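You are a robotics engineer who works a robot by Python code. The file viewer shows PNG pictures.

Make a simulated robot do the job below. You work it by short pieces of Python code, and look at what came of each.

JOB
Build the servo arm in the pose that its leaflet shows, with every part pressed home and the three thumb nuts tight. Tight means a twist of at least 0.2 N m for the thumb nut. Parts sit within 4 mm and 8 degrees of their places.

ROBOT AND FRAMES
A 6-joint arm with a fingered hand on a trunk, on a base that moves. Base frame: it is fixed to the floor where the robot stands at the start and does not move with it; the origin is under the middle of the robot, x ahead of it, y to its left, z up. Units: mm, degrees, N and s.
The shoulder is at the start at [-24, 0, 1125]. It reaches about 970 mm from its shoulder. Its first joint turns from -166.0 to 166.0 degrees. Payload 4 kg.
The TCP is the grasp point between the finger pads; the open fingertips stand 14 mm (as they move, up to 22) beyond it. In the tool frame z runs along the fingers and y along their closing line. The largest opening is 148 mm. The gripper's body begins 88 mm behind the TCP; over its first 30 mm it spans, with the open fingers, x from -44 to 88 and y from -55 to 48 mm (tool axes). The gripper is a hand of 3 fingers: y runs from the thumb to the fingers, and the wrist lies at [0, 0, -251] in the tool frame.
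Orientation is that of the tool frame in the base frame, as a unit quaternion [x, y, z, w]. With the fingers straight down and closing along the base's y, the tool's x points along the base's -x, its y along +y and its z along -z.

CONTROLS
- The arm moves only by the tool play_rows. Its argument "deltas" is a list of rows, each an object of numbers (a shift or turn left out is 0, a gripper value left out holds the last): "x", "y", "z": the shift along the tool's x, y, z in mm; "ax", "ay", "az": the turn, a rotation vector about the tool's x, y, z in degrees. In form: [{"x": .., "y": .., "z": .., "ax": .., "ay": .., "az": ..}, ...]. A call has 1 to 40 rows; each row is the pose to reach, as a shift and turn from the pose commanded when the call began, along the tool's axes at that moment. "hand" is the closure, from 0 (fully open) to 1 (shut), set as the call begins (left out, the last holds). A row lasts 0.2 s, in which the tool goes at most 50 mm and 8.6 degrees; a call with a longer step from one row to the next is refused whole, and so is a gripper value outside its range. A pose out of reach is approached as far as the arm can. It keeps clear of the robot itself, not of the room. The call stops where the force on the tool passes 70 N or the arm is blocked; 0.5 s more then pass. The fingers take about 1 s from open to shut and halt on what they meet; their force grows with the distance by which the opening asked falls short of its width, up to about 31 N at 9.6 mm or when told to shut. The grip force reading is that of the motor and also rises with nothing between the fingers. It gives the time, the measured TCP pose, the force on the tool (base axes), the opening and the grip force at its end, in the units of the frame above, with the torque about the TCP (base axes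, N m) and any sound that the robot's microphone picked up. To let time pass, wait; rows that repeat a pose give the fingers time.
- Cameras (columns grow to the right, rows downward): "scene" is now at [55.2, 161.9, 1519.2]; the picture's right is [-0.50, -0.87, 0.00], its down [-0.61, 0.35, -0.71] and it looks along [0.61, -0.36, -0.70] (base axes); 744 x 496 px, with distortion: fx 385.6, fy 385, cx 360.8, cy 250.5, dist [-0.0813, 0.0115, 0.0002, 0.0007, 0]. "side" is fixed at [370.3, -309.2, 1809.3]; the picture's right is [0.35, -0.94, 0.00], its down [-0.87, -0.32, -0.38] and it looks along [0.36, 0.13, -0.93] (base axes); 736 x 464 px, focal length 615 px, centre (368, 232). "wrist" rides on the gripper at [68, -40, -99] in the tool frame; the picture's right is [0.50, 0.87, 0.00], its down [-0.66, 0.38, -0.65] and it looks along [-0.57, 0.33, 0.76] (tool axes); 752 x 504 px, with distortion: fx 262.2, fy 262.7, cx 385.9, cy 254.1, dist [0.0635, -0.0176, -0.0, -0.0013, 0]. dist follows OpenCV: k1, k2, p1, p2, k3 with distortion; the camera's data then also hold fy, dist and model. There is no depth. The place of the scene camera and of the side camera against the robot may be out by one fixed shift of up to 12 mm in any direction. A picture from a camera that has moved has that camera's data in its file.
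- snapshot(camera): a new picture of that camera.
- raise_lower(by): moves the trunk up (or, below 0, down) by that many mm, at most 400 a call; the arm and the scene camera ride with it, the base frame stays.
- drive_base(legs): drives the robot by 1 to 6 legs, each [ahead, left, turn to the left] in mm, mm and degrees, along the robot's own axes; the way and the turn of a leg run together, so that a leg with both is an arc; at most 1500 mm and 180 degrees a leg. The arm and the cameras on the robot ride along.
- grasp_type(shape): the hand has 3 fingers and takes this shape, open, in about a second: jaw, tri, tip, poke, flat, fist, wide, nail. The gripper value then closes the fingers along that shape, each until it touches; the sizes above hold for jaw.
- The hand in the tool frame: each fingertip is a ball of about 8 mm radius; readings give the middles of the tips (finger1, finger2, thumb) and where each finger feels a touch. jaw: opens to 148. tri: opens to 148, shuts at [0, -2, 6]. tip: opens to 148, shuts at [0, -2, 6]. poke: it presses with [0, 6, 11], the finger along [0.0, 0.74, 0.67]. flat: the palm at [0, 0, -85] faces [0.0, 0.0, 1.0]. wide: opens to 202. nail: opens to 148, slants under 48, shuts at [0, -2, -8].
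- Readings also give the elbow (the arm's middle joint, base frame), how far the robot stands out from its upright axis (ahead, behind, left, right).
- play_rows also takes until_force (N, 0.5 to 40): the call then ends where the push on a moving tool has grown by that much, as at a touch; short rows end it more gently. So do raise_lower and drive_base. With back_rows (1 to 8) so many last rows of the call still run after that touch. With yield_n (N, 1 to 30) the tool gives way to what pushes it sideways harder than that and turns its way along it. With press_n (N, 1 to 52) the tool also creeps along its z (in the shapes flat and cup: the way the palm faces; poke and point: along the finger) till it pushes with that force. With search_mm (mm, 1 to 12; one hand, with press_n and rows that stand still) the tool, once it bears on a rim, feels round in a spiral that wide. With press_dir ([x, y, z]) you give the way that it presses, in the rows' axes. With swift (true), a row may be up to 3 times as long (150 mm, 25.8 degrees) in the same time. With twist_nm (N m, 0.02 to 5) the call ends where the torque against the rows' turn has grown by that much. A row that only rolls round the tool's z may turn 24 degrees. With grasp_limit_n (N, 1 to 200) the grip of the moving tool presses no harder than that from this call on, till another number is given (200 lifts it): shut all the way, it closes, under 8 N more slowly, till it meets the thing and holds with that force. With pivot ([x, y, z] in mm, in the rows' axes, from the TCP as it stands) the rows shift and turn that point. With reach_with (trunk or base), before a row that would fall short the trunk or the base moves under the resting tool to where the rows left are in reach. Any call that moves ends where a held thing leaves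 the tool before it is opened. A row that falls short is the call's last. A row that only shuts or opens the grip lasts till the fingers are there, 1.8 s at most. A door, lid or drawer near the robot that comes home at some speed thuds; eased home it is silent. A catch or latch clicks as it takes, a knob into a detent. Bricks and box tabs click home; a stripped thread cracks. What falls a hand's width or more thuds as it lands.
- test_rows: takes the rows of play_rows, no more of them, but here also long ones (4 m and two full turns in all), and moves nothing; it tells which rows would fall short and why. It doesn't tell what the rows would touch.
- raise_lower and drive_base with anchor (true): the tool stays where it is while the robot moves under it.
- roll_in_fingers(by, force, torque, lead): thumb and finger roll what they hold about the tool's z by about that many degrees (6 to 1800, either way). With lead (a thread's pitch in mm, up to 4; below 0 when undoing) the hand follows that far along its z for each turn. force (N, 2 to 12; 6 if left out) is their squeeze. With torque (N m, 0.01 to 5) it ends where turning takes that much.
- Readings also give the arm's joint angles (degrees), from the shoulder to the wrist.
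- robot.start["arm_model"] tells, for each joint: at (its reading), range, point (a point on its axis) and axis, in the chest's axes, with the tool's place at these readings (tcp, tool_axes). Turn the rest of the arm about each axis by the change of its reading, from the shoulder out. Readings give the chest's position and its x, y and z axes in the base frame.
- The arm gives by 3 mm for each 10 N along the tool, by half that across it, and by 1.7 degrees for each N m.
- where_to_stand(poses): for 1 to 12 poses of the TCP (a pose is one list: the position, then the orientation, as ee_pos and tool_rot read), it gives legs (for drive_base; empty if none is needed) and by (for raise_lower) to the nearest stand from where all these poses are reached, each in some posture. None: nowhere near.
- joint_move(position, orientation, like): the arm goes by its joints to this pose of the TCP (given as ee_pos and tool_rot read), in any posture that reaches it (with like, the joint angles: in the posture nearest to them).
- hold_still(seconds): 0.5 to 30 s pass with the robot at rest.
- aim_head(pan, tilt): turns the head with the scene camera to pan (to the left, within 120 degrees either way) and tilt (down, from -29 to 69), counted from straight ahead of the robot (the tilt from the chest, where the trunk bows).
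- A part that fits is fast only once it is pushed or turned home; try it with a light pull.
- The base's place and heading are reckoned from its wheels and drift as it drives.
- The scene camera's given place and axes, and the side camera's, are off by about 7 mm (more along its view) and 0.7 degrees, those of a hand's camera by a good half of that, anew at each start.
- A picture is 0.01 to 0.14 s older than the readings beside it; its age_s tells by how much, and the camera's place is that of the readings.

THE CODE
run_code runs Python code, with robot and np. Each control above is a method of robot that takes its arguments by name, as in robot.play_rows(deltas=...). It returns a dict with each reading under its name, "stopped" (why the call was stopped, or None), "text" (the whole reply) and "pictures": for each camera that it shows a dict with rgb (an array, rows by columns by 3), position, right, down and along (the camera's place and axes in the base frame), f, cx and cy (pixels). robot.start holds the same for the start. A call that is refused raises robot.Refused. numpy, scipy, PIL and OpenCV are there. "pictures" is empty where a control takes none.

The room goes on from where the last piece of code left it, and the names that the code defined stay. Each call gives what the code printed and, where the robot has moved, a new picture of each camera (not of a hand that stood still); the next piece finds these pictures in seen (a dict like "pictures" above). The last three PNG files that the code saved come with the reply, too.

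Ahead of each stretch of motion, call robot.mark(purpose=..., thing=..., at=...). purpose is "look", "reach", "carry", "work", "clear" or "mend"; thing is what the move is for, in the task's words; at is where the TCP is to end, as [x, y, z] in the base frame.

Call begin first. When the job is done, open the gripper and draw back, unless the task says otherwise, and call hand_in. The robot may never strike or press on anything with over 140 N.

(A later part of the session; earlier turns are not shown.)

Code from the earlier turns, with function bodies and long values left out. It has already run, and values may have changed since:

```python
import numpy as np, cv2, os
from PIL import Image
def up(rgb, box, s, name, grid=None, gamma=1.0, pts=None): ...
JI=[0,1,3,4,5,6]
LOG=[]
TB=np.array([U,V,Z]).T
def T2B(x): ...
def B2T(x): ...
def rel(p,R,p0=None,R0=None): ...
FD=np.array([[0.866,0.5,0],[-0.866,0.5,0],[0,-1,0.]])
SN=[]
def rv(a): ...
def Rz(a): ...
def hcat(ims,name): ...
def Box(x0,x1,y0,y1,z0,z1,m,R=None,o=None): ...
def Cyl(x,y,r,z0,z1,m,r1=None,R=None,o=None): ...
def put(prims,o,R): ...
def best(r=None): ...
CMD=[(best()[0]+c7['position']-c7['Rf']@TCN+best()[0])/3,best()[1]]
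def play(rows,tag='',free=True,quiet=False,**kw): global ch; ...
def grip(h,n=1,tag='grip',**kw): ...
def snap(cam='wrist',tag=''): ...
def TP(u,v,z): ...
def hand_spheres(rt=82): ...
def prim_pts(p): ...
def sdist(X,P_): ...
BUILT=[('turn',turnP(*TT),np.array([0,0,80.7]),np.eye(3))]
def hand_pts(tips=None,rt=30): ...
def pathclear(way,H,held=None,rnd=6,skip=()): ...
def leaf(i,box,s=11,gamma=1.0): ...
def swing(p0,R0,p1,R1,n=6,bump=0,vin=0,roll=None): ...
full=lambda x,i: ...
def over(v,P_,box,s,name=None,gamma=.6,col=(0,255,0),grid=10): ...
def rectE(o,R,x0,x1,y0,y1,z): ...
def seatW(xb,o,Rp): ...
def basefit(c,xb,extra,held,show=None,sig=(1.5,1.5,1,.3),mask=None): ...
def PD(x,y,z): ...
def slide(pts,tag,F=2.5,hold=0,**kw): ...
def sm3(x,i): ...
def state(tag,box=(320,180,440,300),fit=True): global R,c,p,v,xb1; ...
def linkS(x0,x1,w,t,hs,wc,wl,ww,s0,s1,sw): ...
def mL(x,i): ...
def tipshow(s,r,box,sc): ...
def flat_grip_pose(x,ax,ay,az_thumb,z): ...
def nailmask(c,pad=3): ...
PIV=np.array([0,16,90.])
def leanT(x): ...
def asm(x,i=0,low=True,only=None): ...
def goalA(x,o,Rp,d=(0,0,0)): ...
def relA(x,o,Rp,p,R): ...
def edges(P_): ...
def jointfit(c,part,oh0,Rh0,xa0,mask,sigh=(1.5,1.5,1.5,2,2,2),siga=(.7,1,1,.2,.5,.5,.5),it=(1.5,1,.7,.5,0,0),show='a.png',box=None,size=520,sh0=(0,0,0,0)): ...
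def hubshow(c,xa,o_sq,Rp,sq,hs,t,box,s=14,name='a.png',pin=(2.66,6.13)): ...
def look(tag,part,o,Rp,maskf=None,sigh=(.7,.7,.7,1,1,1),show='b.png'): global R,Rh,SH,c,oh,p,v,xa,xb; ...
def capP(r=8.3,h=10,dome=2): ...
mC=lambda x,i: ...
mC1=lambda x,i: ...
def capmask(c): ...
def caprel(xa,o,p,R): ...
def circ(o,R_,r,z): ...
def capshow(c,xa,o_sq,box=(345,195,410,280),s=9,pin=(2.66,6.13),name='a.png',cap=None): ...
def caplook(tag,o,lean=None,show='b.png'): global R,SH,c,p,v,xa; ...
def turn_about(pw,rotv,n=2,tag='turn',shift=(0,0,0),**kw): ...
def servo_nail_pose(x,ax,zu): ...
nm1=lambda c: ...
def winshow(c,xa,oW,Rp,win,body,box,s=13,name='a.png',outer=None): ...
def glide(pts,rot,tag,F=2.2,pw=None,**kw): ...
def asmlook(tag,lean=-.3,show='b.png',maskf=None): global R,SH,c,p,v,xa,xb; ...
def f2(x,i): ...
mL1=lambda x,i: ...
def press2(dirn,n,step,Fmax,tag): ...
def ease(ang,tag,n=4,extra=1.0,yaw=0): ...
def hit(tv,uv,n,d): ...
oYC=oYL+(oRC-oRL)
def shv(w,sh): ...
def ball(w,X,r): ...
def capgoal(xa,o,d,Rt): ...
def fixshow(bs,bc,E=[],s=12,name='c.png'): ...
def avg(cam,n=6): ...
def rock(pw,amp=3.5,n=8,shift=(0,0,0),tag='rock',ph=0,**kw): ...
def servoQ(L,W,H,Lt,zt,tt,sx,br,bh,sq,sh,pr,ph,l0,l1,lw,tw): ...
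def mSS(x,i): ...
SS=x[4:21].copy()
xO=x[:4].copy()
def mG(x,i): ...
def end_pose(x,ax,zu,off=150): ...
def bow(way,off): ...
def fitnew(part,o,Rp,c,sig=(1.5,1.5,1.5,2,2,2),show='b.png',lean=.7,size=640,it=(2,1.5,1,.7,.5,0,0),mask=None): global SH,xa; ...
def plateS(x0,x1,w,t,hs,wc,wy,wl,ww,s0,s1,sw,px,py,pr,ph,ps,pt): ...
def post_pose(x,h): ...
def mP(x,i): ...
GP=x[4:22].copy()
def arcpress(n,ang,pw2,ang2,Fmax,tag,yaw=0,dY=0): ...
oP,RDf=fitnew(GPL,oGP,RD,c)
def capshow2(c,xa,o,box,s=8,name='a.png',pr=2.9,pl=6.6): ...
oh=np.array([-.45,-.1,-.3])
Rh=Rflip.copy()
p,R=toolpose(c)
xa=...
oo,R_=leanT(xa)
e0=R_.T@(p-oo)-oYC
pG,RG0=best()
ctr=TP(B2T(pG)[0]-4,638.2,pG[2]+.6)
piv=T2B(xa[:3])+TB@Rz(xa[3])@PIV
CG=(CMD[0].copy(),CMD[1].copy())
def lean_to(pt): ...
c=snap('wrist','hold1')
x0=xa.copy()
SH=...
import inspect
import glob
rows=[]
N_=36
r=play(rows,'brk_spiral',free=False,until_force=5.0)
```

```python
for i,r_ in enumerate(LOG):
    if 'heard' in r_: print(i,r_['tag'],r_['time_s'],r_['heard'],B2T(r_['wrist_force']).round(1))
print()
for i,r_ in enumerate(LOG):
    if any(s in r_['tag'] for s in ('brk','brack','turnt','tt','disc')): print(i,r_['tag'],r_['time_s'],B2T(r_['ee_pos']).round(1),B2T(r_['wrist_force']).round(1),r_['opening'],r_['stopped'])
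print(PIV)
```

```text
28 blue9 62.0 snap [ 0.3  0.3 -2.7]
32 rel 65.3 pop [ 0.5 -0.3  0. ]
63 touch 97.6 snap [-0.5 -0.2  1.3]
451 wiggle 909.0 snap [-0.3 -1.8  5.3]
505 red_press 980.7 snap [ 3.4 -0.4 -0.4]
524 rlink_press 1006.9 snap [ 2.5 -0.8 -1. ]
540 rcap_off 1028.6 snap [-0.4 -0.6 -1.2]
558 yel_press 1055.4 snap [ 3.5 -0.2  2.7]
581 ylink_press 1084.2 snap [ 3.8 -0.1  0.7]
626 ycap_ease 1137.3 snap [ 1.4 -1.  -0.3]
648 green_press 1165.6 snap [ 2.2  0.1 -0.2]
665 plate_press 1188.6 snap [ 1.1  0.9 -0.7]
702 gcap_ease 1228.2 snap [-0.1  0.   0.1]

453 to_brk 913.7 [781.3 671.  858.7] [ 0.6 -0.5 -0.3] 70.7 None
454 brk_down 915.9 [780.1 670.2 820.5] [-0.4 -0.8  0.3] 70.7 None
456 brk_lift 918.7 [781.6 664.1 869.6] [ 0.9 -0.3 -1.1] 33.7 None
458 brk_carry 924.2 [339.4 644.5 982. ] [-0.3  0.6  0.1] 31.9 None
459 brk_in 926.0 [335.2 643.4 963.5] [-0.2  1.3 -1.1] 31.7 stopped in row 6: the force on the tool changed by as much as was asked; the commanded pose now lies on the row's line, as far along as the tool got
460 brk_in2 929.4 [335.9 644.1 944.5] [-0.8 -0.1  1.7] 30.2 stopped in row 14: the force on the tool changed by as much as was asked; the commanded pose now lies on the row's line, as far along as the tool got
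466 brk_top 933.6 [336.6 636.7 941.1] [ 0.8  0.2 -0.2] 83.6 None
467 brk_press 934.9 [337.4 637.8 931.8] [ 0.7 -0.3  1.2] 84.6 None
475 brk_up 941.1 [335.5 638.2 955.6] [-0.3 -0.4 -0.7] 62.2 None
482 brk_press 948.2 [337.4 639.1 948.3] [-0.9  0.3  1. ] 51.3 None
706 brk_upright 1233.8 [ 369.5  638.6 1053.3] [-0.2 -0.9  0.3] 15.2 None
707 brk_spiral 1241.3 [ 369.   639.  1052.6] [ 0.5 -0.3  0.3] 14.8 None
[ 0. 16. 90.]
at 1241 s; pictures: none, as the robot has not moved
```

```python
for i in range(436,508):
    r_=LOG[i]; print(i,r_['tag'],r_['time_s'],B2T(r_['ee_pos']).round(1),B2T(r_['wrist_force']).round(1),B2T(r_['torque']).round(2),r_['opening'],r_.get('heard',''),(r_['stopped'] or '')[:30])
for n,pr,oo,RR in BUILT: print(n,np.round(oo,1),[ (q if not hasattr(q,'keys') else {k:(np.round(v,1) if k!='R' else '') for k,v in q.items()}) for q in pr][:8] if n in('turn','brk','bracket') else '')
```

```text
436 turn3a 878.3 [345.5 626.5 842.1] [ 2.1 -6.5 16. ] [-0.51  0.32 -0.33] 85.3  
437 cone_rel 880.0 [356.2 605.6 917.4] [-0.3  0.5  0.7] [ 0.   -0.02  0.02] 119.4  
438 n3_handle 882.6 [412.7 649.1 841. ] [ 0.9  1.8 19.5] [-0.26 -0.03  0.02] 36.4  
439 up 883.6 [413.6 650.2 844.8] [-0.1  0.   0.8] [ 0.   -0.01  0.01] 42.2  
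440 n3_down 885.0 [413.4 649.4 831.7] [-0.3 -0.5 -1.2] [-0.02 -0.   -0.02] 41.2  
441 grip 886.1 [412.1 648.9 831.6] [ 0.  -3.8  0.4] [-0.06 -0.01 -0.01] 23.9  
442 drag1 887.8 [402.4 665.1 830.6] [ 0.4 -2.5  0.6] [-0.04 -0.05  0.01] 24.7  
443 drag2 890.1 [379.1 703.9 830.6] [ 0.5 -5.8  1.1] [-0.1  -0.04 -0.09] 24.3  
444 n3_rel 892.6 [385.9 702.4 887.2] [0.1 0.5 0.3] [ 0.   -0.02  0.  ] 41.3  
445 to_turn 895.3 [687.2 665.8 890. ] [-0.7  1.1  0.1] [-0.02  0.01  0.02] 78.3  
446 turn_down 897.5 [686.2 667.1 848. ] [-0.  -0.1  0.6] [-0.02 -0.01  0.  ] 78.3  
447 turn_up 898.1 [686.6 666.7 849.6] [-0.7 -0.4  0.5] [ 0.03  0.01 -0.01] 78.3  
448 grip 899.2 [686.6 666.7 849.4] [-0.8 -0.4  0.4] [ 0.03 -0.   -0.01] 55.8  
449 turn_carry 903.2 [344.  638.5 941.9] [-0.1 -0.7 -0.8] [-0.01  0.03 -0.01] 55.9  
450 turn_in 906.9 [345.1 637.7 896.9] [-1.1  0.2  0.8] [-0.04  0.02  0.01] 55.9  stopped in row 16: the force o
451 wiggle 909.0 [345.8 637.1 898.8] [-0.3 -1.8  5.3] [-0.04 -0.02  0.01] 45.4 snap 
452 turn_rel 910.3 [345.6 637.7 939. ] [-0.6  0.7  0.3] [ 0.01 -0.04  0.  ] 70.7  
453 to_brk 913.7 [781.3 671.  858.7] [ 0.6 -0.5 -0.3] [ 0.02 -0.01  0.  ] 70.7  
454 brk_down 915.9 [780.1 670.2 820.5] [-0.4 -0.8  0.3] [ 0.02 -0.04 -0.02] 70.7  
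455 grip 917.2 [779.9 670.2 820.6] [-0.2  0.4  0.2] [ 0.02  0.   -0.02] 34.4  
456 brk_lift 918.7 [781.6 664.1 869.6] [ 0.9 -0.3 -1.1] [0.02 0.   0.  ] 33.7  
457 grip 919.4 [781.6 664.1 869.5] [-0.4 -0.3  0. ] [ 0.03 -0.01 -0.03] 31.6  
458 brk_carry 924.2 [339.4 644.5 982. ] [-0.3  0.6  0.1] [ 0.01 -0.   -0.01] 31.9  
459 brk_in 926.0 [335.2 643.4 963.5] [-0.2  1.3 -1.1] [-0.    0.02  0.03] 31.7  stopped in row 6: the force on
460 brk_in2 929.4 [335.9 644.1 944.5] [-0.8 -0.1  1.7] [-0.05  0.04 -0.02] 30.2  stopped in row 14: the force o
461 press 929.9 [335.8 644.2 944.1] [0.1 1.2 2.4] [-0.02  0.01 -0.04] 30.2  
462 press 930.4 [336.3 644.6 942. ] [-0.8  1.2  4.3] [-0.07  0.04  0.  ] 29.5  
463 press 930.6 [336.3 644.6 942.1] [-0.3  2.2  4.1] [-0.04  0.02  0.03] 29.5  
464 press 931.0 [336.2 643.6 941.4] [-0.6  1.4  5.4] [-0.08  0.    0.02] 29.4  
465 press 931.6 [336.4 643.4 941.4] [-0.9  1.1  5.9] [-0.02  0.08  0.03] 29.6  
466 brk_top 933.6 [336.6 636.7 941.1] [ 0.8  0.2 -0.2] [0.02 0.02 0.  ] 83.6  
467 brk_press 934.9 [337.4 637.8 931.8] [ 0.7 -0.3  1.2] [-0.02  0.02 -0.02] 84.6  
468 press 935.6 [337. 638. 929.] [-0.4  0.7  3.9] [ 0.02  0.04 -0.02] 85.0  
469 press 936.3 [337.  636.8 929.3] [-0.2  0.3  4. ] [-0.02  0.02  0.  ] 84.8  
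470 press 937.0 [336.9 638.3 928.1] [-0.1  0.2  5.8] [-0.04  0.06 -0.01] 85.8  
471 press 937.7 [337.2 638.1 927.9] [-0.2  0.5 10.3] [-0.    0.07  0.02] 85.7  
472 press 938.4 [338.  636.5 928.9] [ 0.2  0.5 11.8] [-0.03  0.08  0.03] 86.0  
473 press 939.1 [337.3 638.  926.8] [ 0.3  0.7 15.1] [-0.04  0.08  0.  ] 85.6  
474 press 939.8 [337.7 638.  926.5] [ 0.7  0.5 18.8] [-0.02  0.08 -0.01] 85.6  
475 brk_up 941.1 [335.5 638.2 955.6] [-0.3 -0.4 -0.7] [ 0.04  0.01 -0.01] 62.2  
476 grip 942.5 [334.4 637.9 958.3] [-0.1  0.   2.3] [-0.04  0.03  0.01] 32.2  
477 pull 943.6 [334.6 638.1 958.8] [0.2 0.2 0.8] [0.   0.   0.02] 30.7  
478 pull 944.3 [334.4 637.  960.7] [-0.5 -0.1 -0.1] [-0.   -0.01  0.02] 31.6  
479 pull 945.0 [335.1 639.  959.6] [-0.3 -0.1 -0.1] [-0.    0.04  0.  ] 31.6  
480 pull 945.7 [336.2 638.5 960.6] [-0.7  0.8  0.2] [ 0.02  0.   -0.01] 31.6  
481 pull 946.4 [336.  638.  962.3] [-0.1  0.9 -0.6] [0.03 0.02 0.02] 31.7  
482 brk_press 948.2 [337.4 639.1 948.3] [-0.9  0.3  1. ] [0.01 0.04 0.  ] 51.3  
483 press 948.9 [336.7 637.4 946.4] [-0.  -0.1  1.8] [0.01 0.02 0.01] 51.2  
484 press 949.6 [336.2 638.6 945.7] [-0.2 -0.5  5.6] [-0.01  0.    0.01] 51.2  
485 press 950.3 [336.5 638.  945.1] [1.4 0.8 7.6] [0.   0.05 0.05] 51.8  
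486 press 951.0 [337.3 638.1 944.4] [ 0.1 -0.2  9.8] [-0.02  0.06  0.02] 51.9  
487 press 951.7 [337.6 637.9 943.9] [ 0.6  1.3 12.8] [0.01 0.13 0.06] 51.9  
488 press 952.4 [337.4 636.3 942.3] [ 0.9 -0.1 17.7] [-0.04  0.11  0.  ] 52.1  
489 press 953.1 [337.4 636.3 942.6] [ 0.8  1.3 21.8] [-0.03  0.16 -0.03] 52.1  
490 press 953.8 [336.9 636.5 942.5] [-0.   0.2 25. ] [-0.02  0.13  0.  ] 52.1  
491 press 954.5 [338.  636.9 941.5] [-0.1  1.7 27.9] [-0.    0.19  0.01] 52.3  
492 to_red 958.4 [581.4 689.8 884.7] [0.3 0.7 0.2] [-0.02 -0.   -0.02] 49.9  
493 red_down 959.6 [581.6 690.5 837.7] [ 0.3 -0.   0. ] [-0.03 -0.01 -0.02] 49.9  
494 grip 961.0 [581.6 690.4 838. ] [ 0.2 -0.5  0. ] [-0.    0.01  0.01] 22.4  
495 red_carry 967.1 [372.9 638.7 965.1] [ 0.8 -0.2 -0.3] [ 0.01 -0.02  0.  ] 21.3  
496 red_in 967.9 [366.9 638.8 966.4] [-0.1  0.5 -0.2] [-0.02  0.01  0.  ] 21.3  
497 red_in2 971.2 [349.1 639.  967.2] [-0.6  0.1  0. ] [-0.01 -0.03  0.  ] 22.1  
498 red_in3 971.9 [347.4 640.  963.4] [ 0.3 -0.4  0.3] [-0.01 -0.02  0.03] 22.1  
499 red_tip 974.8 [368.6 660.9 959.2] [ 4.4 -5.7  1.9] [-0.16 -0.06  0.22] 43.7  
500 red_tip2 975.8 [373.3 662.9 958.6] [0.5 0.6 0.1] [ 0.01 -0.02 -0.01] 41.9  
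501 red_push 978.8 [358.  662.3 958.3] [ 0.4 -0.4 -0.3] [ 0.   -0.01 -0.01] 43.1  
502 red_press 979.3 [357.8 662.7 958.9] [ 0.5  0.9 -0.4] [-0.01 -0.    0.  ] 43.1  
503 red_press 979.8 [355.9 662.5 957.9] [ 0.7  0.  -1. ] [-0.02 -0.04 -0.05] 43.1  
504 red_press 980.2 [355.5 662.7 958. ] [1.9 0.2 0.1] [ 0.03 -0.    0.05] 42.9  
505 red_press 980.7 [355.5 662.9 958.6] [ 3.4 -0.4 -0.4] [ 0.   -0.07  0.1 ] 42.3 snap 
506 red_off 982.0 [398.8 663.3 964. ] [ 0.1  0.6 -0.1] [ 0.   -0.02  0.05] 42.8  
507 nail 982.9 [398.5 663.2 963.9] [ 0.5  0.6 -1.1] [-0.01  0.   -0.01] 140.8  
Traceback (most recent call last):
  File "code374", line 3, in <module>
    for n,pr,oo,RR in BUILT: print(n,np.round(oo,1),[ (q if not hasattr(q,'keys') else {k:(np.round(v,1) if k!='R' else '') for k,v in q.items()}) for q in pr][:8] if n in('turn','brk','bracket') else '')
                                                                                           ~~~~~~~~^^^^^
numpy._core._exceptions._UFuncNoLoopError: ufunc 'multiply' did not contain a loop with signature matching types (dtype('<U1'), dtype('float64')) -> None
at 1241 s; pictures: none, as the robot has not moved
```

```python
ims=[leaf(i,(-10,-10,430,300),s=2) for i in (0,2,4,6)]
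W_,H_=ims[0].size; im=Image.new('RGB',(2*W_,2*H_))
for k,q in enumerate(ims): im.paste(q,((k%2)*W_,(k//2)*H_))
im.save('a.png')
```

```text
at 1241 s; pictures: a.png
```

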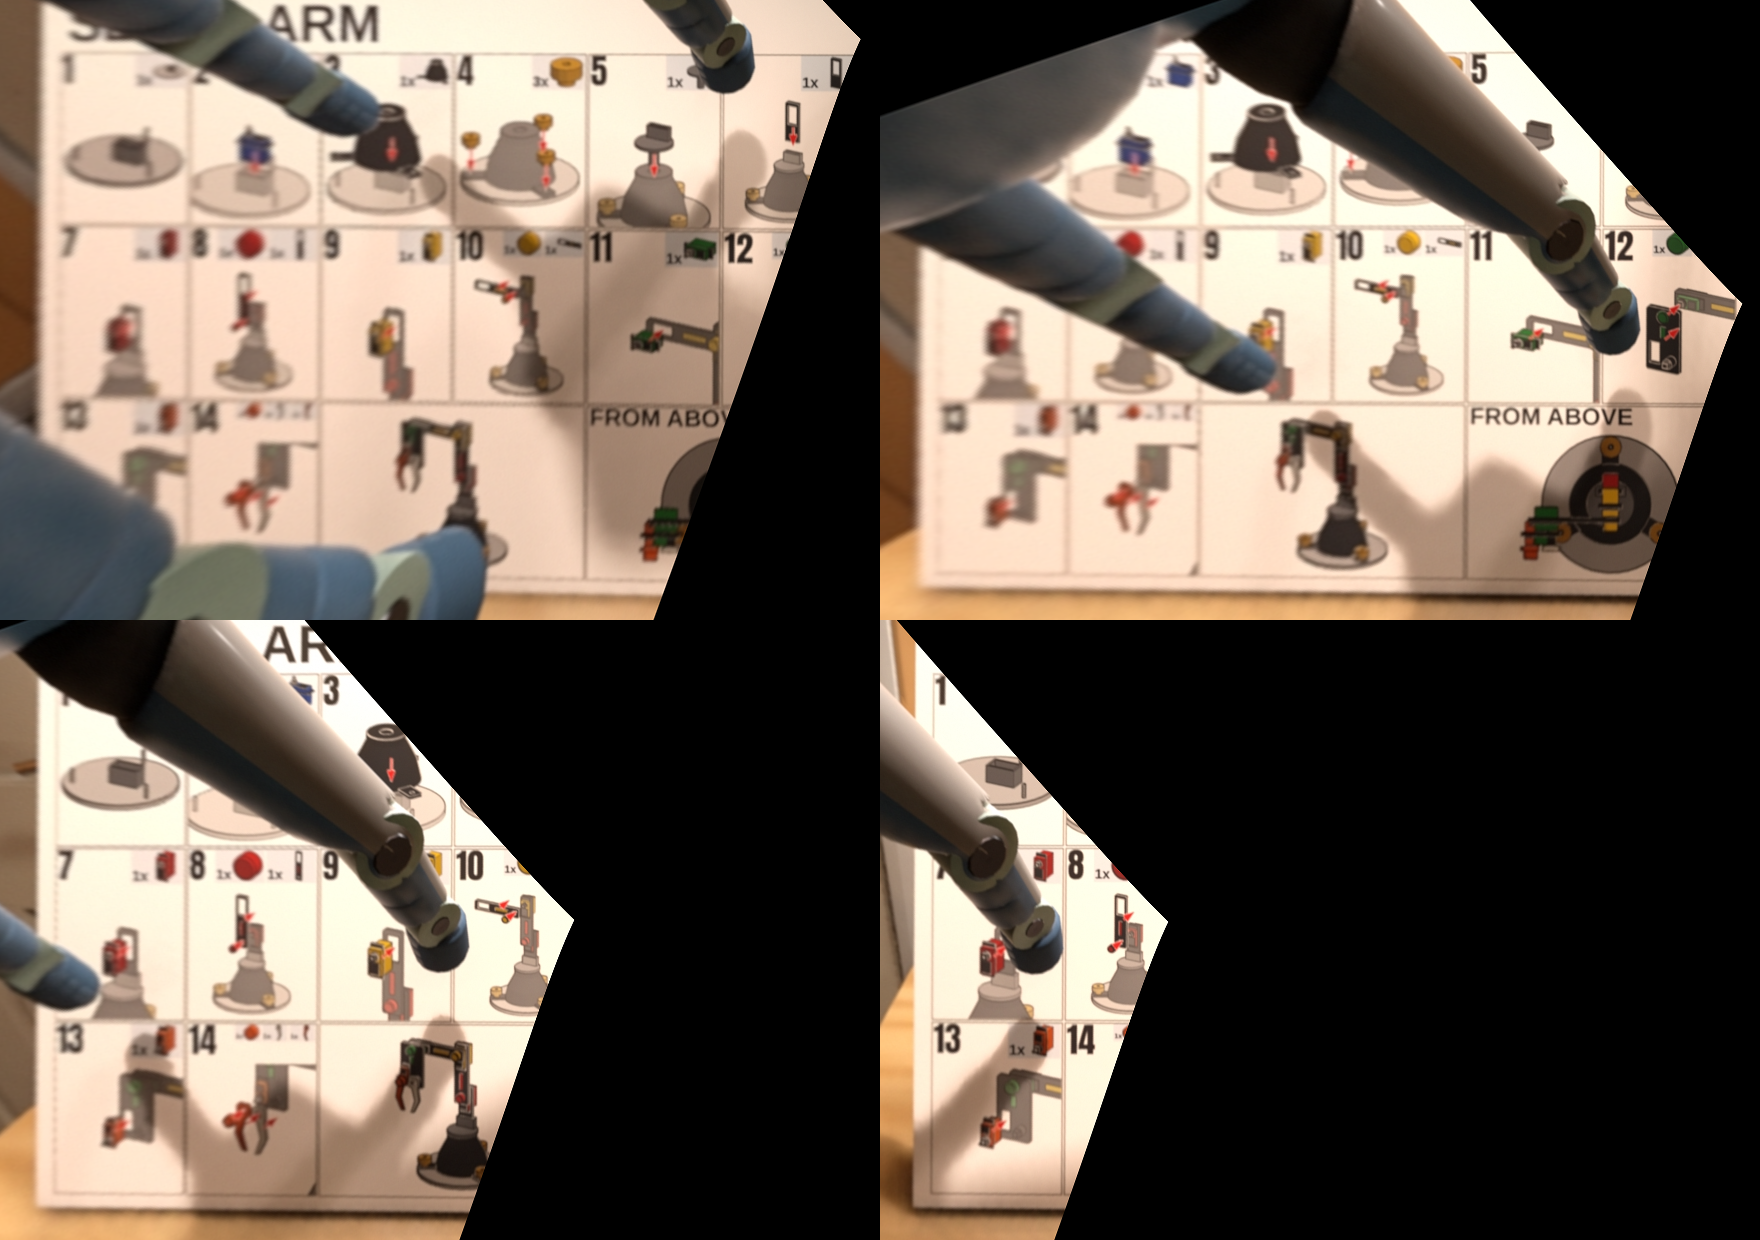

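```python
for n,pr,oo,RR in BUILT[:2]:
    print(n,oo)
    for q in put(pr,oo,RR):
        X=prim_pts(q); print('   ',X.min(0).round(1),X.max(0).round(1))
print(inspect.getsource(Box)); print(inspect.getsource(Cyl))
print([(s['id'],s['cam'],s['tag']) for s in SN if s['id']>100 and any(t in s['tag'] for t in ('turn','brk','wiggle','press','pull','red'))])
```

```text
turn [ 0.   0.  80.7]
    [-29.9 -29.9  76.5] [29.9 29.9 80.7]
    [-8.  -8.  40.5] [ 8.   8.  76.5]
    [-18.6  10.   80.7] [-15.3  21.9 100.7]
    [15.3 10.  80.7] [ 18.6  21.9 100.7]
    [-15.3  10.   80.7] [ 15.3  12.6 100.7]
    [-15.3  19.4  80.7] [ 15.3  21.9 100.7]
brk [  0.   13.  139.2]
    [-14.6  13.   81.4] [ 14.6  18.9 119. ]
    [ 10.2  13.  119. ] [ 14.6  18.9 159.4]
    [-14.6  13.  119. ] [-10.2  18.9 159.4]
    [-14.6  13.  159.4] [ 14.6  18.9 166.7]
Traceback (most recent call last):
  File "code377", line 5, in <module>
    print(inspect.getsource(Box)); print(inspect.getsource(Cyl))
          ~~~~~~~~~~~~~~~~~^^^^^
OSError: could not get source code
at 1241 s; pictures: none, as the robot has not moved
```

```python
robot.mark(purpose='work',thing='bracket',at=[float(x) for x in ctr+[0,0,-5]])
p0_=best()[0]
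for k in range(6):
    row=rel(CMD[0]+np.array([0,0,-1.3])+PD(0,0.15,0),CMD[1],*CMD)
    kw=dict(hand=1.0,grasp_limit_n=14) if k==0 else {}
    r=play([row,row],'brk_press3',free=False,quiet=True,**kw); F=np.array(r.get('mean force',r['wrist_force']))
    print(B2T(best()[0]-p0_).round(1),B2T(F).round(1),B2T(r['wrist_force']).round(1),r['opening'],r['grip_force'],r['fingertips'],r.get('heard',''),r['stopped'])
    if 'heard' in r or F[2]>5.5 or r['stopped']: break
```

```text
[ 0.6 -0.5 -0.5] [ 0.5 -0.3  2.1] [ 0.5 -0.3  2.1] 14.9 10.0 [[13.5, 5.5, -9.4], [-12.3, 6.2, -9.3], [0.3, -14.8, -8.9]]  None
[ 1.3 -1.2 -1.1] [ 1.2 -0.2  5. ] [ 1.2 -0.2  5. ] 15.1 13.7 [[13.5, 5.5, -9.4], [-12.3, 6.2, -9.3], [0.3, -14.8, -8.9]]  None
[ 1.3 -1.2 -1.2] [ 2.1 -1.   5.2] [ 2.1 -1.   5.2] 14.7 13.7 [[13.5, 5.5, -9.4], [-12.3, 6.2, -9.3], [0.3, -14.8, -8.9]]  None
[ 0.3 -1.2 -1.9] [ 1.8 -0.3  8.9] [ 1.8 -0.3  8.9] 14.7 14.5 [[13.5, 5.5, -9.4], [-12.3, 6.2, -9.3], [0.3, -14.8, -8.9]]  None
at 1244 s; pictures: scene, wrist, side
```

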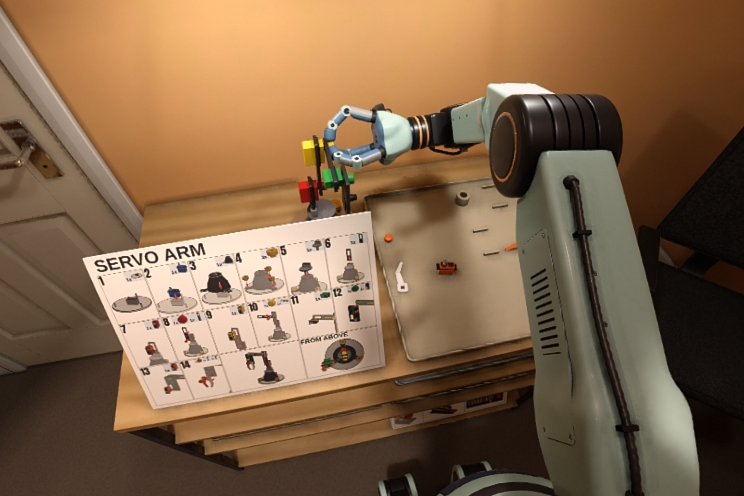

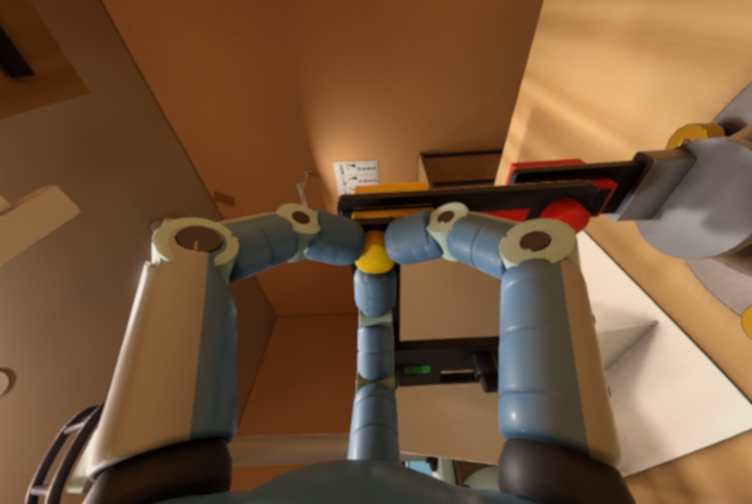

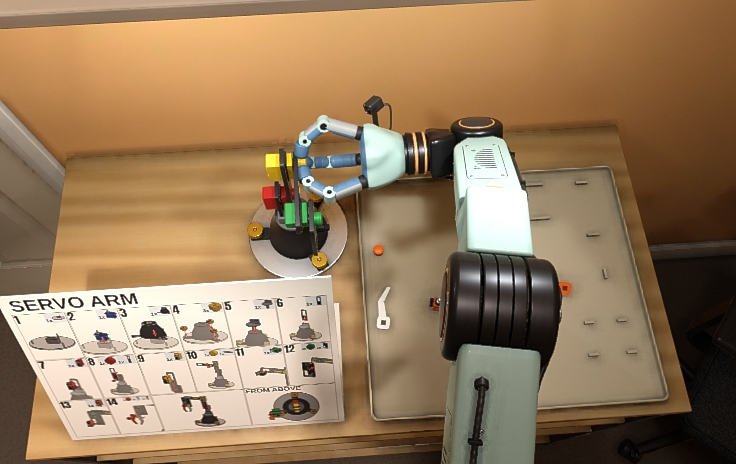

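```python
pt0=CMD[0]-(CG[0]-pG)
print(B2T(pt0),B2T(ctr))
rows=[]; N_=20
for k in range(1,N_+1):
    a=2*np.pi*k/8+np.pi/4; rad=min(k/2,1)*3.6*(1-k/N_)**0.7
    dx,dy=rad*np.cos(a),rad*np.sin(a)+0.8*min(k/2,1)
    rows.append(rel(*lean_to(pt0+PD(dx,dy,0.28*dy+0.05*abs(dx))),*CMD))
r=play(rows,'brk_spiral2',free=False,until_force=7.0)
print(r['fingertips'],r.get('touch'))
```

```text
[ 369.35  638.2  1047.7 ] [ 369.95  638.2  1054.1 ]
[brk_spiral2] t=1247.9 T [ 368.66  637.53 1050.62] dev [-0.34 -0.22  2.91] F(T) [ 1.8 -1.3  8.5] M(T) [-0.01 -0.06 -0.01] open 14.6 grip 13.9 q [ 7 57 65 83 98 82]
[[11.7, 5.5, -9.2], [-13.3, 5.3, -8.6], [0.3, -14.8, -8.9]] [[7.8, 2.1, -9.3], [-7.7, 1.7, -8.0], [0.3, -11.1, -8.1]]
at 1248 s; pictures: scene, wrist, side
```

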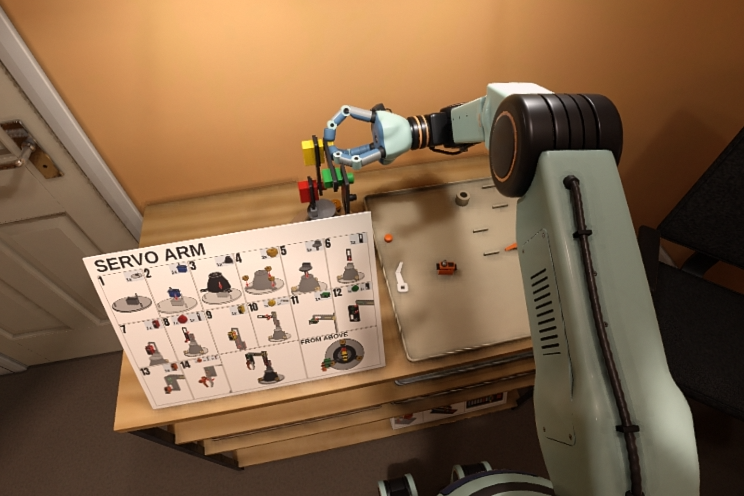

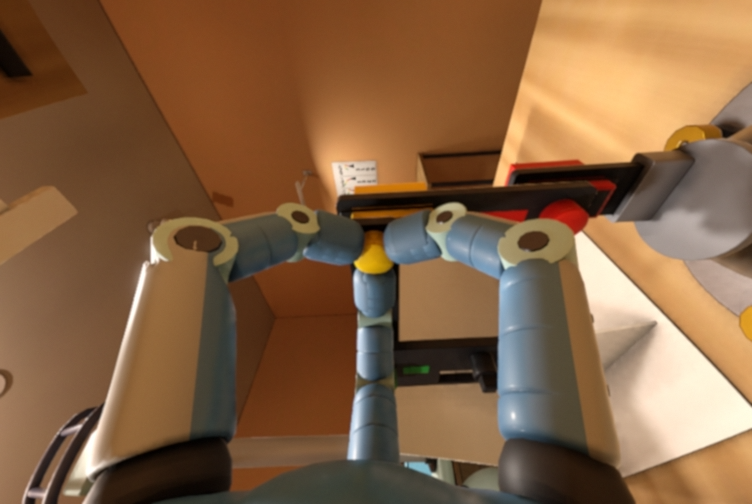

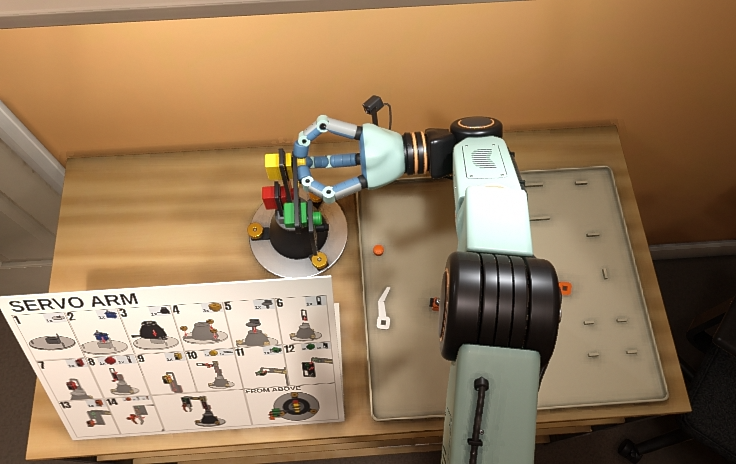

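```python
for i in list(range(24,34))+list(range(56,66))+list(range(531,541))+list(range(618,628))+list(range(694,704)):
    r_=LOG[i]; print(i,r_['tag'],r_['time_s'],B2T(r_['ee_pos']).round(1),B2T(r_['wrist_force']).round(1),r_['opening'],r_.get('heard',''),(r_['stopped'] or '')[:40])
print(LOG[451]['text'])
```

```text
24 blue5 55.8 [355.7 633.  874.3] [ 1.   0.4 -1.1] 24.8  
25 blue6 57.2 [357.  634.4 871.3] [ 0.1  0.5 -0.6] 24.7  stopped in row 4: the force on the tool 
26 blue7 59.7 [356.9 633.2 863.5] [1.3 3.  0.2] 24.4  
27 blue8 61.2 [358.  634.1 849.3] [ 0.  -0.9 -0.2] 23.8  
28 blue9 62.0 [357.9 634.3 846.8] [ 0.3  0.3 -2.7] 23.8 snap 
29 blue9 62.9 [357.7 634.4 846.7] [ 3.  -0.7  1.8] 24.0  
30 blue9 63.6 [357.9 634.3 846.5] [ 1.2 -0.5  5.5] 24.0  
31 blue9 64.3 [358.  634.4 846.3] [ 2.7 -2.8 14. ] 24.4  
32 rel 65.3 [358.9 633.3 846.4] [ 0.5 -0.3  0. ] 62.8 pop 
33 blue10 66.4 [359.4 632.9 894. ] [ 0.5 -0.2  0.1] 60.9  
56 reseat 91.6 [358.  633.2 850.6] [-0.1  0.6  0.4] 23.8  
57 reseat 92.3 [356.8 631.5 848. ] [0.6 2.6 1.1] 23.8  
58 reseat 93.0 [356.8 631.7 847.7] [0.7 0.8 1.4] 23.8  
59 reseat 93.7 [356.4 632.4 849.6] [-0.8  0.9  4.7] 23.8  
60 reseat 94.4 [356.4 632.4 849.5] [0.3 0.5 7. ] 23.8  
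61 rel 95.3 [357.  631.1 848.4] [-0.7  0.6  0.5] 52.2  
62 over 96.4 [387.  634.9 863.9] [-0.5 -0.2  0.8] 57.1  
63 touch 97.6 [388.4 635.  862. ] [-0.5 -0.2  1.3] 56.0 snap stopped in row 3: the force on the tool 
64 cone2 100.7 [636.1 373.1 913.8] [ 0.2 -0.1  0.1] 113.6  
65 cone3 102.0 [636.4 371.9 836.6] [-0.6  0.1  0.2] 113.6  
531 rcap_press 1021.3 [353.  638.3 959.2] [2.5 0.  1.4] 16.1  
532 rcap_press 1021.6 [351.2 638.  958.9] [ 3.3 -0.9  1.2] 16.2  
533 rcap_press 1022.1 [350.6 637.1 958.6] [3.8 0.4 1.4] 16.3  
534 rcap_tilt 1023.0 [349.9 637.  959.1] [ 2.  -0.3  0.7] 16.3  
535 rcap_press 1023.6 [349.8 638.4 959.3] [ 2.3 -0.5  0.7] 15.9  
536 rcap_press 1023.9 [349.6 638.5 959.4] [ 1.2 -0.3  0.6] 15.9  
537 rcap_press 1024.3 [348.2 638.7 959.2] [ 2.7 -0.1  1.2] 16.0  
538 rcap_press 1024.8 [347.6 638.5 959.4] [3.2 0.2 0. ] 16.2  
539 rcap_press 1025.2 [348.  638.6 959.1] [ 4.6 -0.5  2.4] 16.3  
540 rcap_off 1028.6 [363.1 638.3 957.9] [-0.4 -0.6 -1.2] 21.1 snap 
618 ycap_press 1131.5 [ 367.9  638.1 1057.3] [2.4 0.7 1.5] 0.3  
619 ycap_press 1132.0 [ 366.8  637.3 1058.2] [3.6 0.9 1.3] 0.3  
620 ycap_press 1132.5 [ 365.9  637.6 1056.9] [4.6 0.6 0.4] 0.3  
621 ycap_press 1133.0 [ 365.7  638.5 1057.8] [ 5.8 -0.5 -0.6] 0.3  
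622 ycap_press 1133.5 [ 365.1  638.4 1058. ] [ 5.7  0.6 -0.6] 0.3  
623 ycap_press 1134.0 [ 364.6  639.  1057.8] [ 5.7 -0.6  0. ] 0.3  
624 ycap_press 1134.8 [ 363.8  637.2 1058.3] [6.6 0.  1.2] 0.3  
625 ycap_press 1135.2 [ 363.3  636.9 1058.7] [5.5 0.3 0. ] 0.3  
626 ycap_ease 1137.3 [ 388.7  637.7 1053.1] [ 1.4 -1.  -0.3] 0.3 snap 
627 ycap_open 1138.6 [ 388.6  637.7 1053.2] [ 0.4  0.4 -0.2] 21.6  
694 gcap_press 1222.8 [ 386.4  541.  1054.6] [ 3.5  0.7 -0.5] 0.0  
695 gcap_press 1223.4 [ 383.7  539.9 1056. ] [ 4.4 -0.2 -0.1] 0.0  
696 gcap_hold 1224.6 [ 383.9  539.9 1055.8] [ 4.4  0.2 -0.2] 0.0  
697 gcap_ease 1225.1 [ 386.2  540.1 1055.1] [ 2.3 -0.6 -1. ] 0.0  
698 gcap_ease 1225.7 [ 389.8  542.4 1054.5] [ 0.8 -0.8  0.8] 0.0  
699 gcap_ease 1226.4 [ 393.8  542.5 1052.2] [ 0.2  0.5 -0.7] 0.0  
700 gcap_ease 1226.9 [ 397.1  542.2 1050.4] [ 0.5 -0.  -0.7] 0.0  
701 gcap_ease 1227.5 [ 400.4  542.2 1048.3] [-0.8  0.  -0.8] 0.0  
702 gcap_ease 1228.2 [ 404.4  543.  1048.3] [-0.1  0.   0.1] 0.0 snap 
703 to_ycap_hold 1229.9 [ 389.7  631.4 1053.2] [-0.2  0.1  0.7] 21.9  
time_s: 909.0
ee_pos: [723.5, -44.8, 898.8]
tool_rot: [0.547, 0.837, 0.0, -0.002]
wrist_force: [-1.7, -0.5, 5.3]
torque: [-0.04, 0.03, 0.01]
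opening: 45.4
grip_force: 1.5
shape: tip
fingertips: [[25.2, 13.5, 5.5], [-23.6, 11.4, 4.3], [-0.6, -27.0, 4.2]]
touch: [[24.7, 12.8, 8.7], [-24.8, 12.8, 10.3], [-0.2, -26.3, 9.3]]
joint angles: [-17.7, 49.9, 0.0, 64.1, -2.5, 58.9, 16.7]
elbow: [484.0, -245.1, 1298.3]
joints allow a turn about the tool's z of: [150.0, -190.0]
trunk travel left (down, up): [-275.0, 42.0]
robot x, y, heading: [240.9, -440.9, 21.6]
stands out: [649.0, 278.0, 344.0, 260.0]
chest position: [190.3, -463.2, 1129.7]
chest axes: [[0.9228, 0.3622, -0.1317], [-0.3654, 0.9309, 0.0], [0.1226, 0.0481, 0.9913]]
head pan, tilt: [-8.0, 55.0]
heard: snap
stops so far: 2
at 1248 s; pictures: none, as the robot has not moved
```

```python
print(np.round(SS,2),np.round(GP,2),xO,oP,RDf.round(3))
for i in range(628,652):
    r_=LOG[i]; print(i,r_['tag'],r_['time_s'],B2T(r_['ee_pos']).round(1),B2T(r_['wrist_force']).round(1),r_['opening'],r_['fingertips'],r_.get('heard',''))
```

```text
[ 29.59  14.69  28.85  39.84  19.67   2.36   6.94   6.54   1.98   7.74   5.59   2.02   7.1  -13.04  -1.79  11.31  14.84] [-11.94  77.66  48.82   5.58   8.75  52.77 -12.56  30.56  15.65  13.94  30.01   8.13  59.5   12.61   6.53  12.28   7.6    6.46] [578.86 484.18  -0.67 165.92] [-87.88 -44.59 242.99] [[ 0.01  1.    0.01]
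 [ 0.02  0.01 -1.  ]
 [-1.    0.01 -0.02]]
628 ycap_regrip 1139.6 [ 375.8  637.8 1051.2] [-0.1 -0.5 -0.3] 21.6 [[16.9, 9.8, -7.4], [-16.4, 9.4, -7.2], [-0.5, -19.3, -8.5]] 
629 grip 1140.5 [ 375.9  637.5 1051.2] [ 0.9  0.  -0.3] 15.1 [[12.2, 6.6, -8.7], [-12.4, 6.7, -7.9], [-0.7, -14.9, -10.1]] 
630 ycap_pull 1141.0 [ 376.9  638.  1051.9] [-0.9 -0.7  0.3] 14.7 [[13.2, 7.6, -8.1], [-13.2, 6.9, -9.7], [-0.7, -14.9, -10.1]] 
631 ycap_pull 1141.5 [ 377.6  638.  1051.7] [0.2 0.7 0.1] 14.6 [[11.5, 7.5, -7.6], [-12.2, 8.2, -8.7], [-0.7, -14.9, -10.1]] 
632 ycap_pull 1142.0 [ 378.4  638.9 1052.9] [-0.5 -0.3 -0.6] 14.5 [[11.5, 7.5, -7.6], [-12.2, 8.2, -8.7], [-0.7, -14.9, -10.1]] 
633 ycap_pull 1142.7 [ 379.2  638.3 1052.3] [-0.1  0.  -0.4] 14.5 [[11.5, 7.5, -7.6], [-12.2, 8.2, -8.7], [-0.7, -14.9, -10.1]] 
634 ycap_release 1144.1 [ 379.4  638.3 1052.5] [ 0.2 -0.3  0. ] 29.4 [[20.4, 11.2, -7.8], [-18.6, 11.6, -9.5], [-1.1, -23.7, -8.2]] 
635 to_green 1147.5 [476.3 368.5 862.7] [-0.   0.2  0.9] 29.6 [[20.1, 11.9, -8.1], [-18.6, 11.6, -9.5], [-1.1, -23.7, -8.2]] 
636 green_down 1149.0 [475.5 366.3 825.6] [ 0.4 -0.7 -1. ] 29.6 [[20.1, 11.9, -8.1], [-18.6, 11.6, -9.5], [-1.1, -23.7, -8.2]] 
637 grip 1150.0 [475.5 366.2 825.7] [ 0.1 -0.  -0.1] 17.0 [[12.8, 8.3, -8.9], [-11.4, 6.7, -10.0], [0.5, -16.6, -9.3]] 
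638 green_lift 1151.3 [475.4 365.3 854.4] [ 1.8 -0.4 -0.4] 16.4 [[13.5, 8.4, -7.7], [-11.4, 6.7, -10.0], [0.5, -15.9, -7.8]] 
639 green_carry 1155.4 [ 407.3  548.9 1051.2] [-0.7 -0.6 -0.2] 15.8 [[14.1, 7.0, -7.5], [-11.1, 5.6, -10.8], [0.5, -15.4, -8.2]] 
640 green_in 1156.4 [ 397.7  546.6 1052.9] [-0.1 -0.  -0.5] 15.9 [[13.8, 7.9, -8.4], [-11.1, 5.6, -10.8], [0.5, -15.4, -8.2]] 
641 green_in2 1157.9 [ 388.5  548.3 1052.9] [-1.4  0.8 -0.1] 15.5 [[13.8, 7.9, -8.4], [-11.1, 5.7, -9.9], [0.5, -15.4, -8.2]] 
642 green_in3 1159.5 [ 382.3  546.3 1057. ] [ 0.6 -0.3  0.9] 15.8 [[13.8, 7.9, -8.4], [-11.3, 5.9, -10.8], [0.5, -15.4, -8.2]] 
643 green_in4 1161.0 [ 376.3  546.8 1058.1] [ 0.6  0.4 -0.7] 15.8 [[13.8, 7.9, -8.4], [-11.3, 5.9, -10.8], [0.5, -15.4, -8.2]] 
644 green_in5 1162.6 [ 363.   546.7 1056.5] [ 1.8  0.1 -0.2] 15.9 [[13.8, 7.9, -8.4], [-11.3, 5.9, -10.8], [0.5, -15.4, -8.2]] 
645 green_press 1163.3 [ 362.3  546.7 1056.5] [ 0.5 -0.7  0.1] 15.9 [[13.8, 7.9, -8.4], [-11.3, 5.9, -10.8], [0.5, -15.4, -8.2]] 
646 green_press 1164.1 [ 361.8  545.9 1056.9] [ 1.9  0.5 -0.4] 15.9 [[13.8, 7.9, -8.4], [-11.3, 5.9, -10.8], [0.5, -15.4, -8.2]] 
647 green_press 1164.7 [ 361.1  545.4 1056.7] [ 1.3 -0.1  0. ] 15.9 [[13.8, 7.9, -8.4], [-11.3, 5.9, -10.8], [0.5, -15.4, -8.2]] 
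648 green_press 1165.6 [ 359.6  544.8 1057.5] [ 2.2  0.1 -0.2] 15.8 [[14.5, 8.1, -8.8], [-9.9, 5.4, -10.5], [0.5, -15.4, -8.2]] snap
649 green_ease 1166.9 [ 373.4  546.9 1054.6] [ 0.5 -0.1 -1. ] 15.8 [[14.5, 7.4, -7.9], [-11.2, 6.7, -10.7], [0.5, -15.4, -8.2]] 
650 green_release 1168.3 [ 373.2  546.7 1054.6] [-0.5 -0.1  0. ] 32.9 [[20.7, 12.0, -7.8], [-20.3, 12.7, -7.8], [-0.6, -25.2, -9.5]] 
651 green_off 1169.6 [ 410.8  545.2 1053.7] [ 0.5  0.6 -0.2] 33.4 [[20.7, 12.0, -7.8], [-20.3, 12.7, -7.8], [-0.6, -25.2, -9.5]]
at 1248 s; pictures: none, as the robot has not moved
```

```python
print(np.round(FD,2))
tipsG=[[13.8, 7.9, -8.4], [-11.3, 5.9, -10.0], [0.5, -15.4, -8.2]]
def dens_hand(H):
    out=[]
    for k in range(3):
        C=H[9*k:9*k+9]
        for a,b in zip(C[:-1],C[1:]): out+= [a+(b-a)*t for t in np.linspace(0,1,5)]
    return np.array(out+list(H[27:]))
Hh=dens_hand(hand_pts(tipsG)); print(hand_pts(tipsG)[:9].round(1))
GPp=put(plateS(*GP),np.zeros(3),np.eye(3))
post=[q for q in GPp][-2:]
# servo in the gripper plate's own frame
oS=np.array([52.77,-12.56,-19.7])
for off in (150,140,160):
  for ax in (5.4,3):
    pT=oS+[ax,0,21.8]; a=np.radians(off); Rt=np.array([[np.cos(a),np.sin(a),0],[np.sin(a),-np.cos(a),0],[0,0,-1]]).T
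    print(off,ax,[round(float((sdist(pT+[0,0,d]+Hh[:,:3]@Rt.T,post)-Hh[:,3]).min()),1) for d in (0,2,4,6,8,12)])
c_=[s for s in SN if s['tag'] in('green_lift','green_in4') and s['cam']=='wrist']; print([(s['id'],s['tag']) for s in c_])
hcat([up(s['rgb'],(290,170,470,340),5,None,grid=0,gamma=.7) for s in c_[:2]],'a.png')
```

```text
[[ 0.87  0.5   0.  ]
 [-0.87  0.5   0.  ]
 [ 0.   -1.    0.  ]]
[[ 30.3  17.5 -90.   12. ]
 [ 33.6  19.4 -75.3  11.8]
 [ 36.9  21.3 -60.6  11.7]
 [ 40.3  23.2 -46.8  11.5]
 [ 36.3  20.9 -38.3  11.2]
 [ 32.3  18.6 -29.8  10.8]
 [ 28.2  16.3 -21.   10.5]
 [ 21.   12.1 -14.7   9.5]
 [ 13.8   7.9  -8.4   8.5]]
150 5.4 [-1.6, -1.0, -0.4, -0.3, 0.1, 1.5]
150 3 [0.4, 0.9, 1.4, 1.8, 2.0, 3.1]
140 5.4 [-4.9, -4.1, -4.0, -3.8, -3.1, -0.8]
140 3 [-3.0, -2.3, -1.7, -1.6, -1.1, 0.5]
160 5.4 [1.9, 2.1, 2.6, 3.1, 3.2, 4.2]
160 3 [3.8, 4.0, 4.3, 4.8, 5.1, 5.8]
[(385, 'green_lift')]
at 1248 s; pictures: a.png
```

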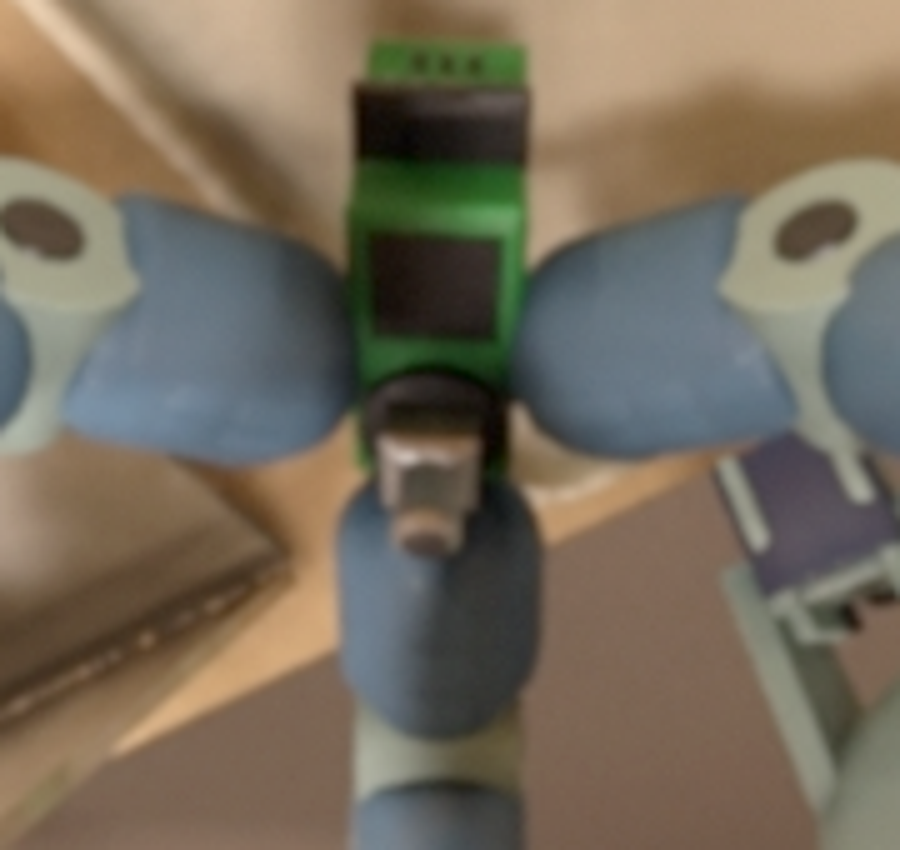

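```python
robot.mark(purpose='clear',thing='yellow cap',at=[float(x) for x in pG+PD(0,-45,0)])
pt1=CMD[0]-(CG[0]-pG)
pts=[pt1+(ctr-[0,0,.8]-pt1)*t for t in (.4,.75,1,1)]+[ctr-[0,0,.8]+(pG-ctr+[0,0,.3])*t for t in (.3,.6,.85,1)]
r=play([rel(*lean_to(q),*CMD) for q in pts],'brk_rest',free=False,grasp_limit_n=7)
r=grip(.85,1,'ycap_let_go')
r=slide([(0,-3,0),(0,-10,0),(0,-22,0),(0,-36,0),(0,-45,0)],'ycap_back',F=0)
```

```text
[brk_rest] t=1249.7 T [ 373.69  631.14 1053.45] dev [-0.71  0.87  0.66] F(T) [-0.4  0.4  0.8] M(T) [-0.02 -0.   -0.04] open 15.1 grip 4.5 q [ 8 56 68 84 99 77]
[ycap_let_go] t=1250.7 T [ 373.88  631.04 1053.69] dev [-0.52  0.77  0.9 ] F(T) [ 0.1 -0.5  0. ] M(T) [-0.02  0.02  0.  ] open 22.1 grip 0.0 q [ 8 56 68 84 99 77]
   meanF(T) [-0.06  0.07 -0.48]
   tips [[16.9, 9.5, -7.5], [-16.3, 9.4, -8.7], [0.2, -17.8, -9.2]] touch None
[ycap_back] t=1252.2 T [ 418.44  631.28 1052.93] dev [-0.96  0.95  0.14] F(T) [-0.   0.9 -0.6] M(T) [-0.04  0.03  0.02] open 21.6 grip 0.2 q [ 11  58  65  82 102  79]
   went (plate XYZ) [  0.2 -44.6  -0.8]
at 1252 s; pictures: scene, wrist, side
```

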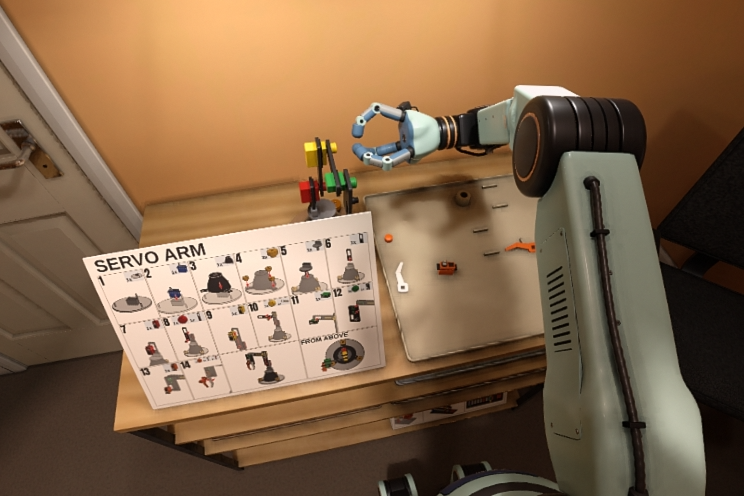

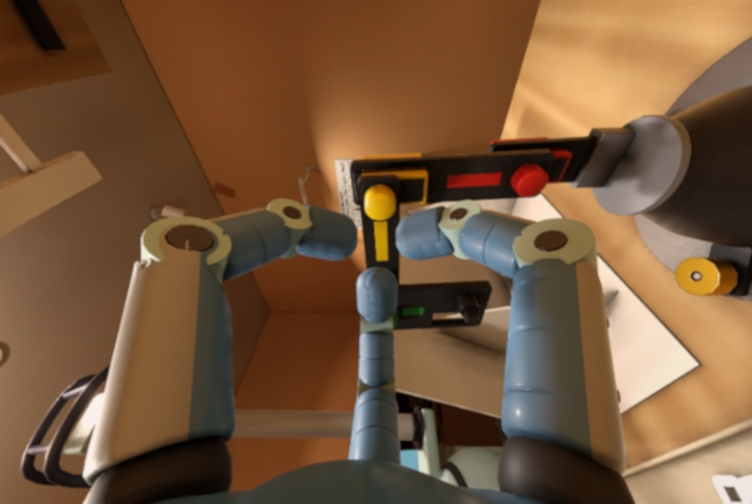

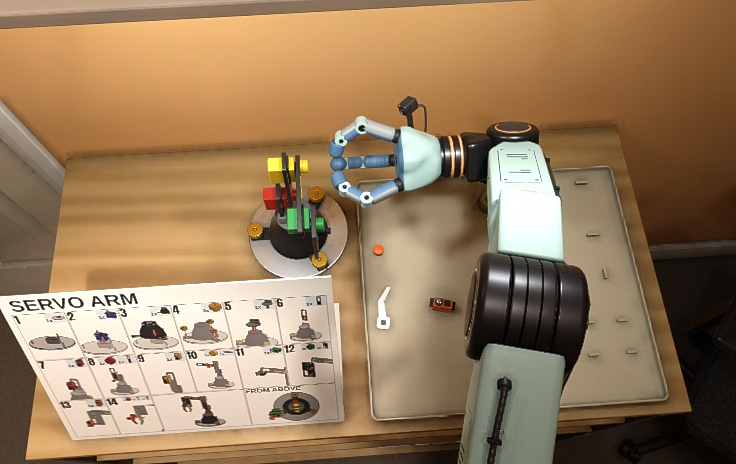

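```python
c=snap('wrist','rest'); x0=xa.copy(); x0[4]=.5; x0[5]=-2.4
_,_,xa,SH=jointfit(c,None,oh,Rh,x0,nailmask(c,2),siga=(.7,1,1,.2,1.5,1,.7),it=(2.5,2,1.5,1,.5,0,0),sh0=SH,size=640,show='b.png'); xb=xa[:4].copy()
print(xa.round(2),SH.round(2))
pO,RO=end_pose(xO,5.4,22.8,off=36)
pO=pO+TB@Rz(xO[3])@np.array([0,.8,0])
way=swing(CMD[0],CMD[1],pO+[0,0,42],RO,n=7,bump=0)
print([B2T(p_).round(0).tolist() for p_,_ in way])
qs=pathclear(way,hand_spheres(24)); print(np.round(qs[::3])[:,JI])
```

```text
fit [ -0.45  -0.1   -0.3    0.     0.     0.   346.73 638.37 810.18  89.1    0.86  -2.3   -0.34  -0.52  -0.12  -0.45   0.05] 
   +- [0.   0.   0.   0.   0.   0.   0.03 0.02 0.02 0.04 0.03 0.02 0.04 0.08 0.13 0.1  0.16] res [9.1, 19.2, 20.7] last step 0.08
[346.73 638.37 810.18  89.1    0.86  -2.3   -0.34] [-0.52 -0.12 -0.45  0.05]
tilt 90 roll -142
[[412.0, 610.0, 1027.0], [416.0, 589.0, 1000.0], [433.0, 568.0, 974.0], [458.0, 547.0, 948.0], [492.0, 526.0, 921.0], [531.0, 506.0, 895.0], [573.0, 485.0, 869.0]]
hand [24, 20, 17, 16, 11, 6, 3, 3, 7, 2, -7, -2, 8, 20, 32, 45, 42, 41, 42, 47, 56, 67, 77, 88, 98, 110, 122, 132, 130]
floor [995, 994, 993, 992, 992, 989, 983, 975, 967, 960, 953, 947, 940, 935, 928, 922, 916, 910, 905, 899, 894, 889, 884, 878, 873, 868, 862, 857, 854]
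rows 29 ikerr 0.0 maxdq 5.8 qend [  5.  32.   0. 109.   1.  32. -31.] {'leaflet': (52, 31, 20), 'table': (54, 26, 28), 'wall': (101, 31, 0)}
[[ 11.  57.  66.  80. 101.  75.]
 [ 11.  52.  72.  73.  94.  58.]
 [ 10.  48.  78.  66.  86.  42.]
 [ 10.  44.  83.  60.  79.  27.]
 [  9.  40.  88.  53.  71.  13.]
 [  9.  37.  92.  46.  63.   0.]
 [  8.  35.  96.  38.  56. -11.]
 [  7.  33. 100.  29.  48. -21.]
 [  6.  32. 104.  18.  40. -28.]
 [  5.  32. 108.   3.  33. -31.]]
at 1252 s; pictures: b.png
```

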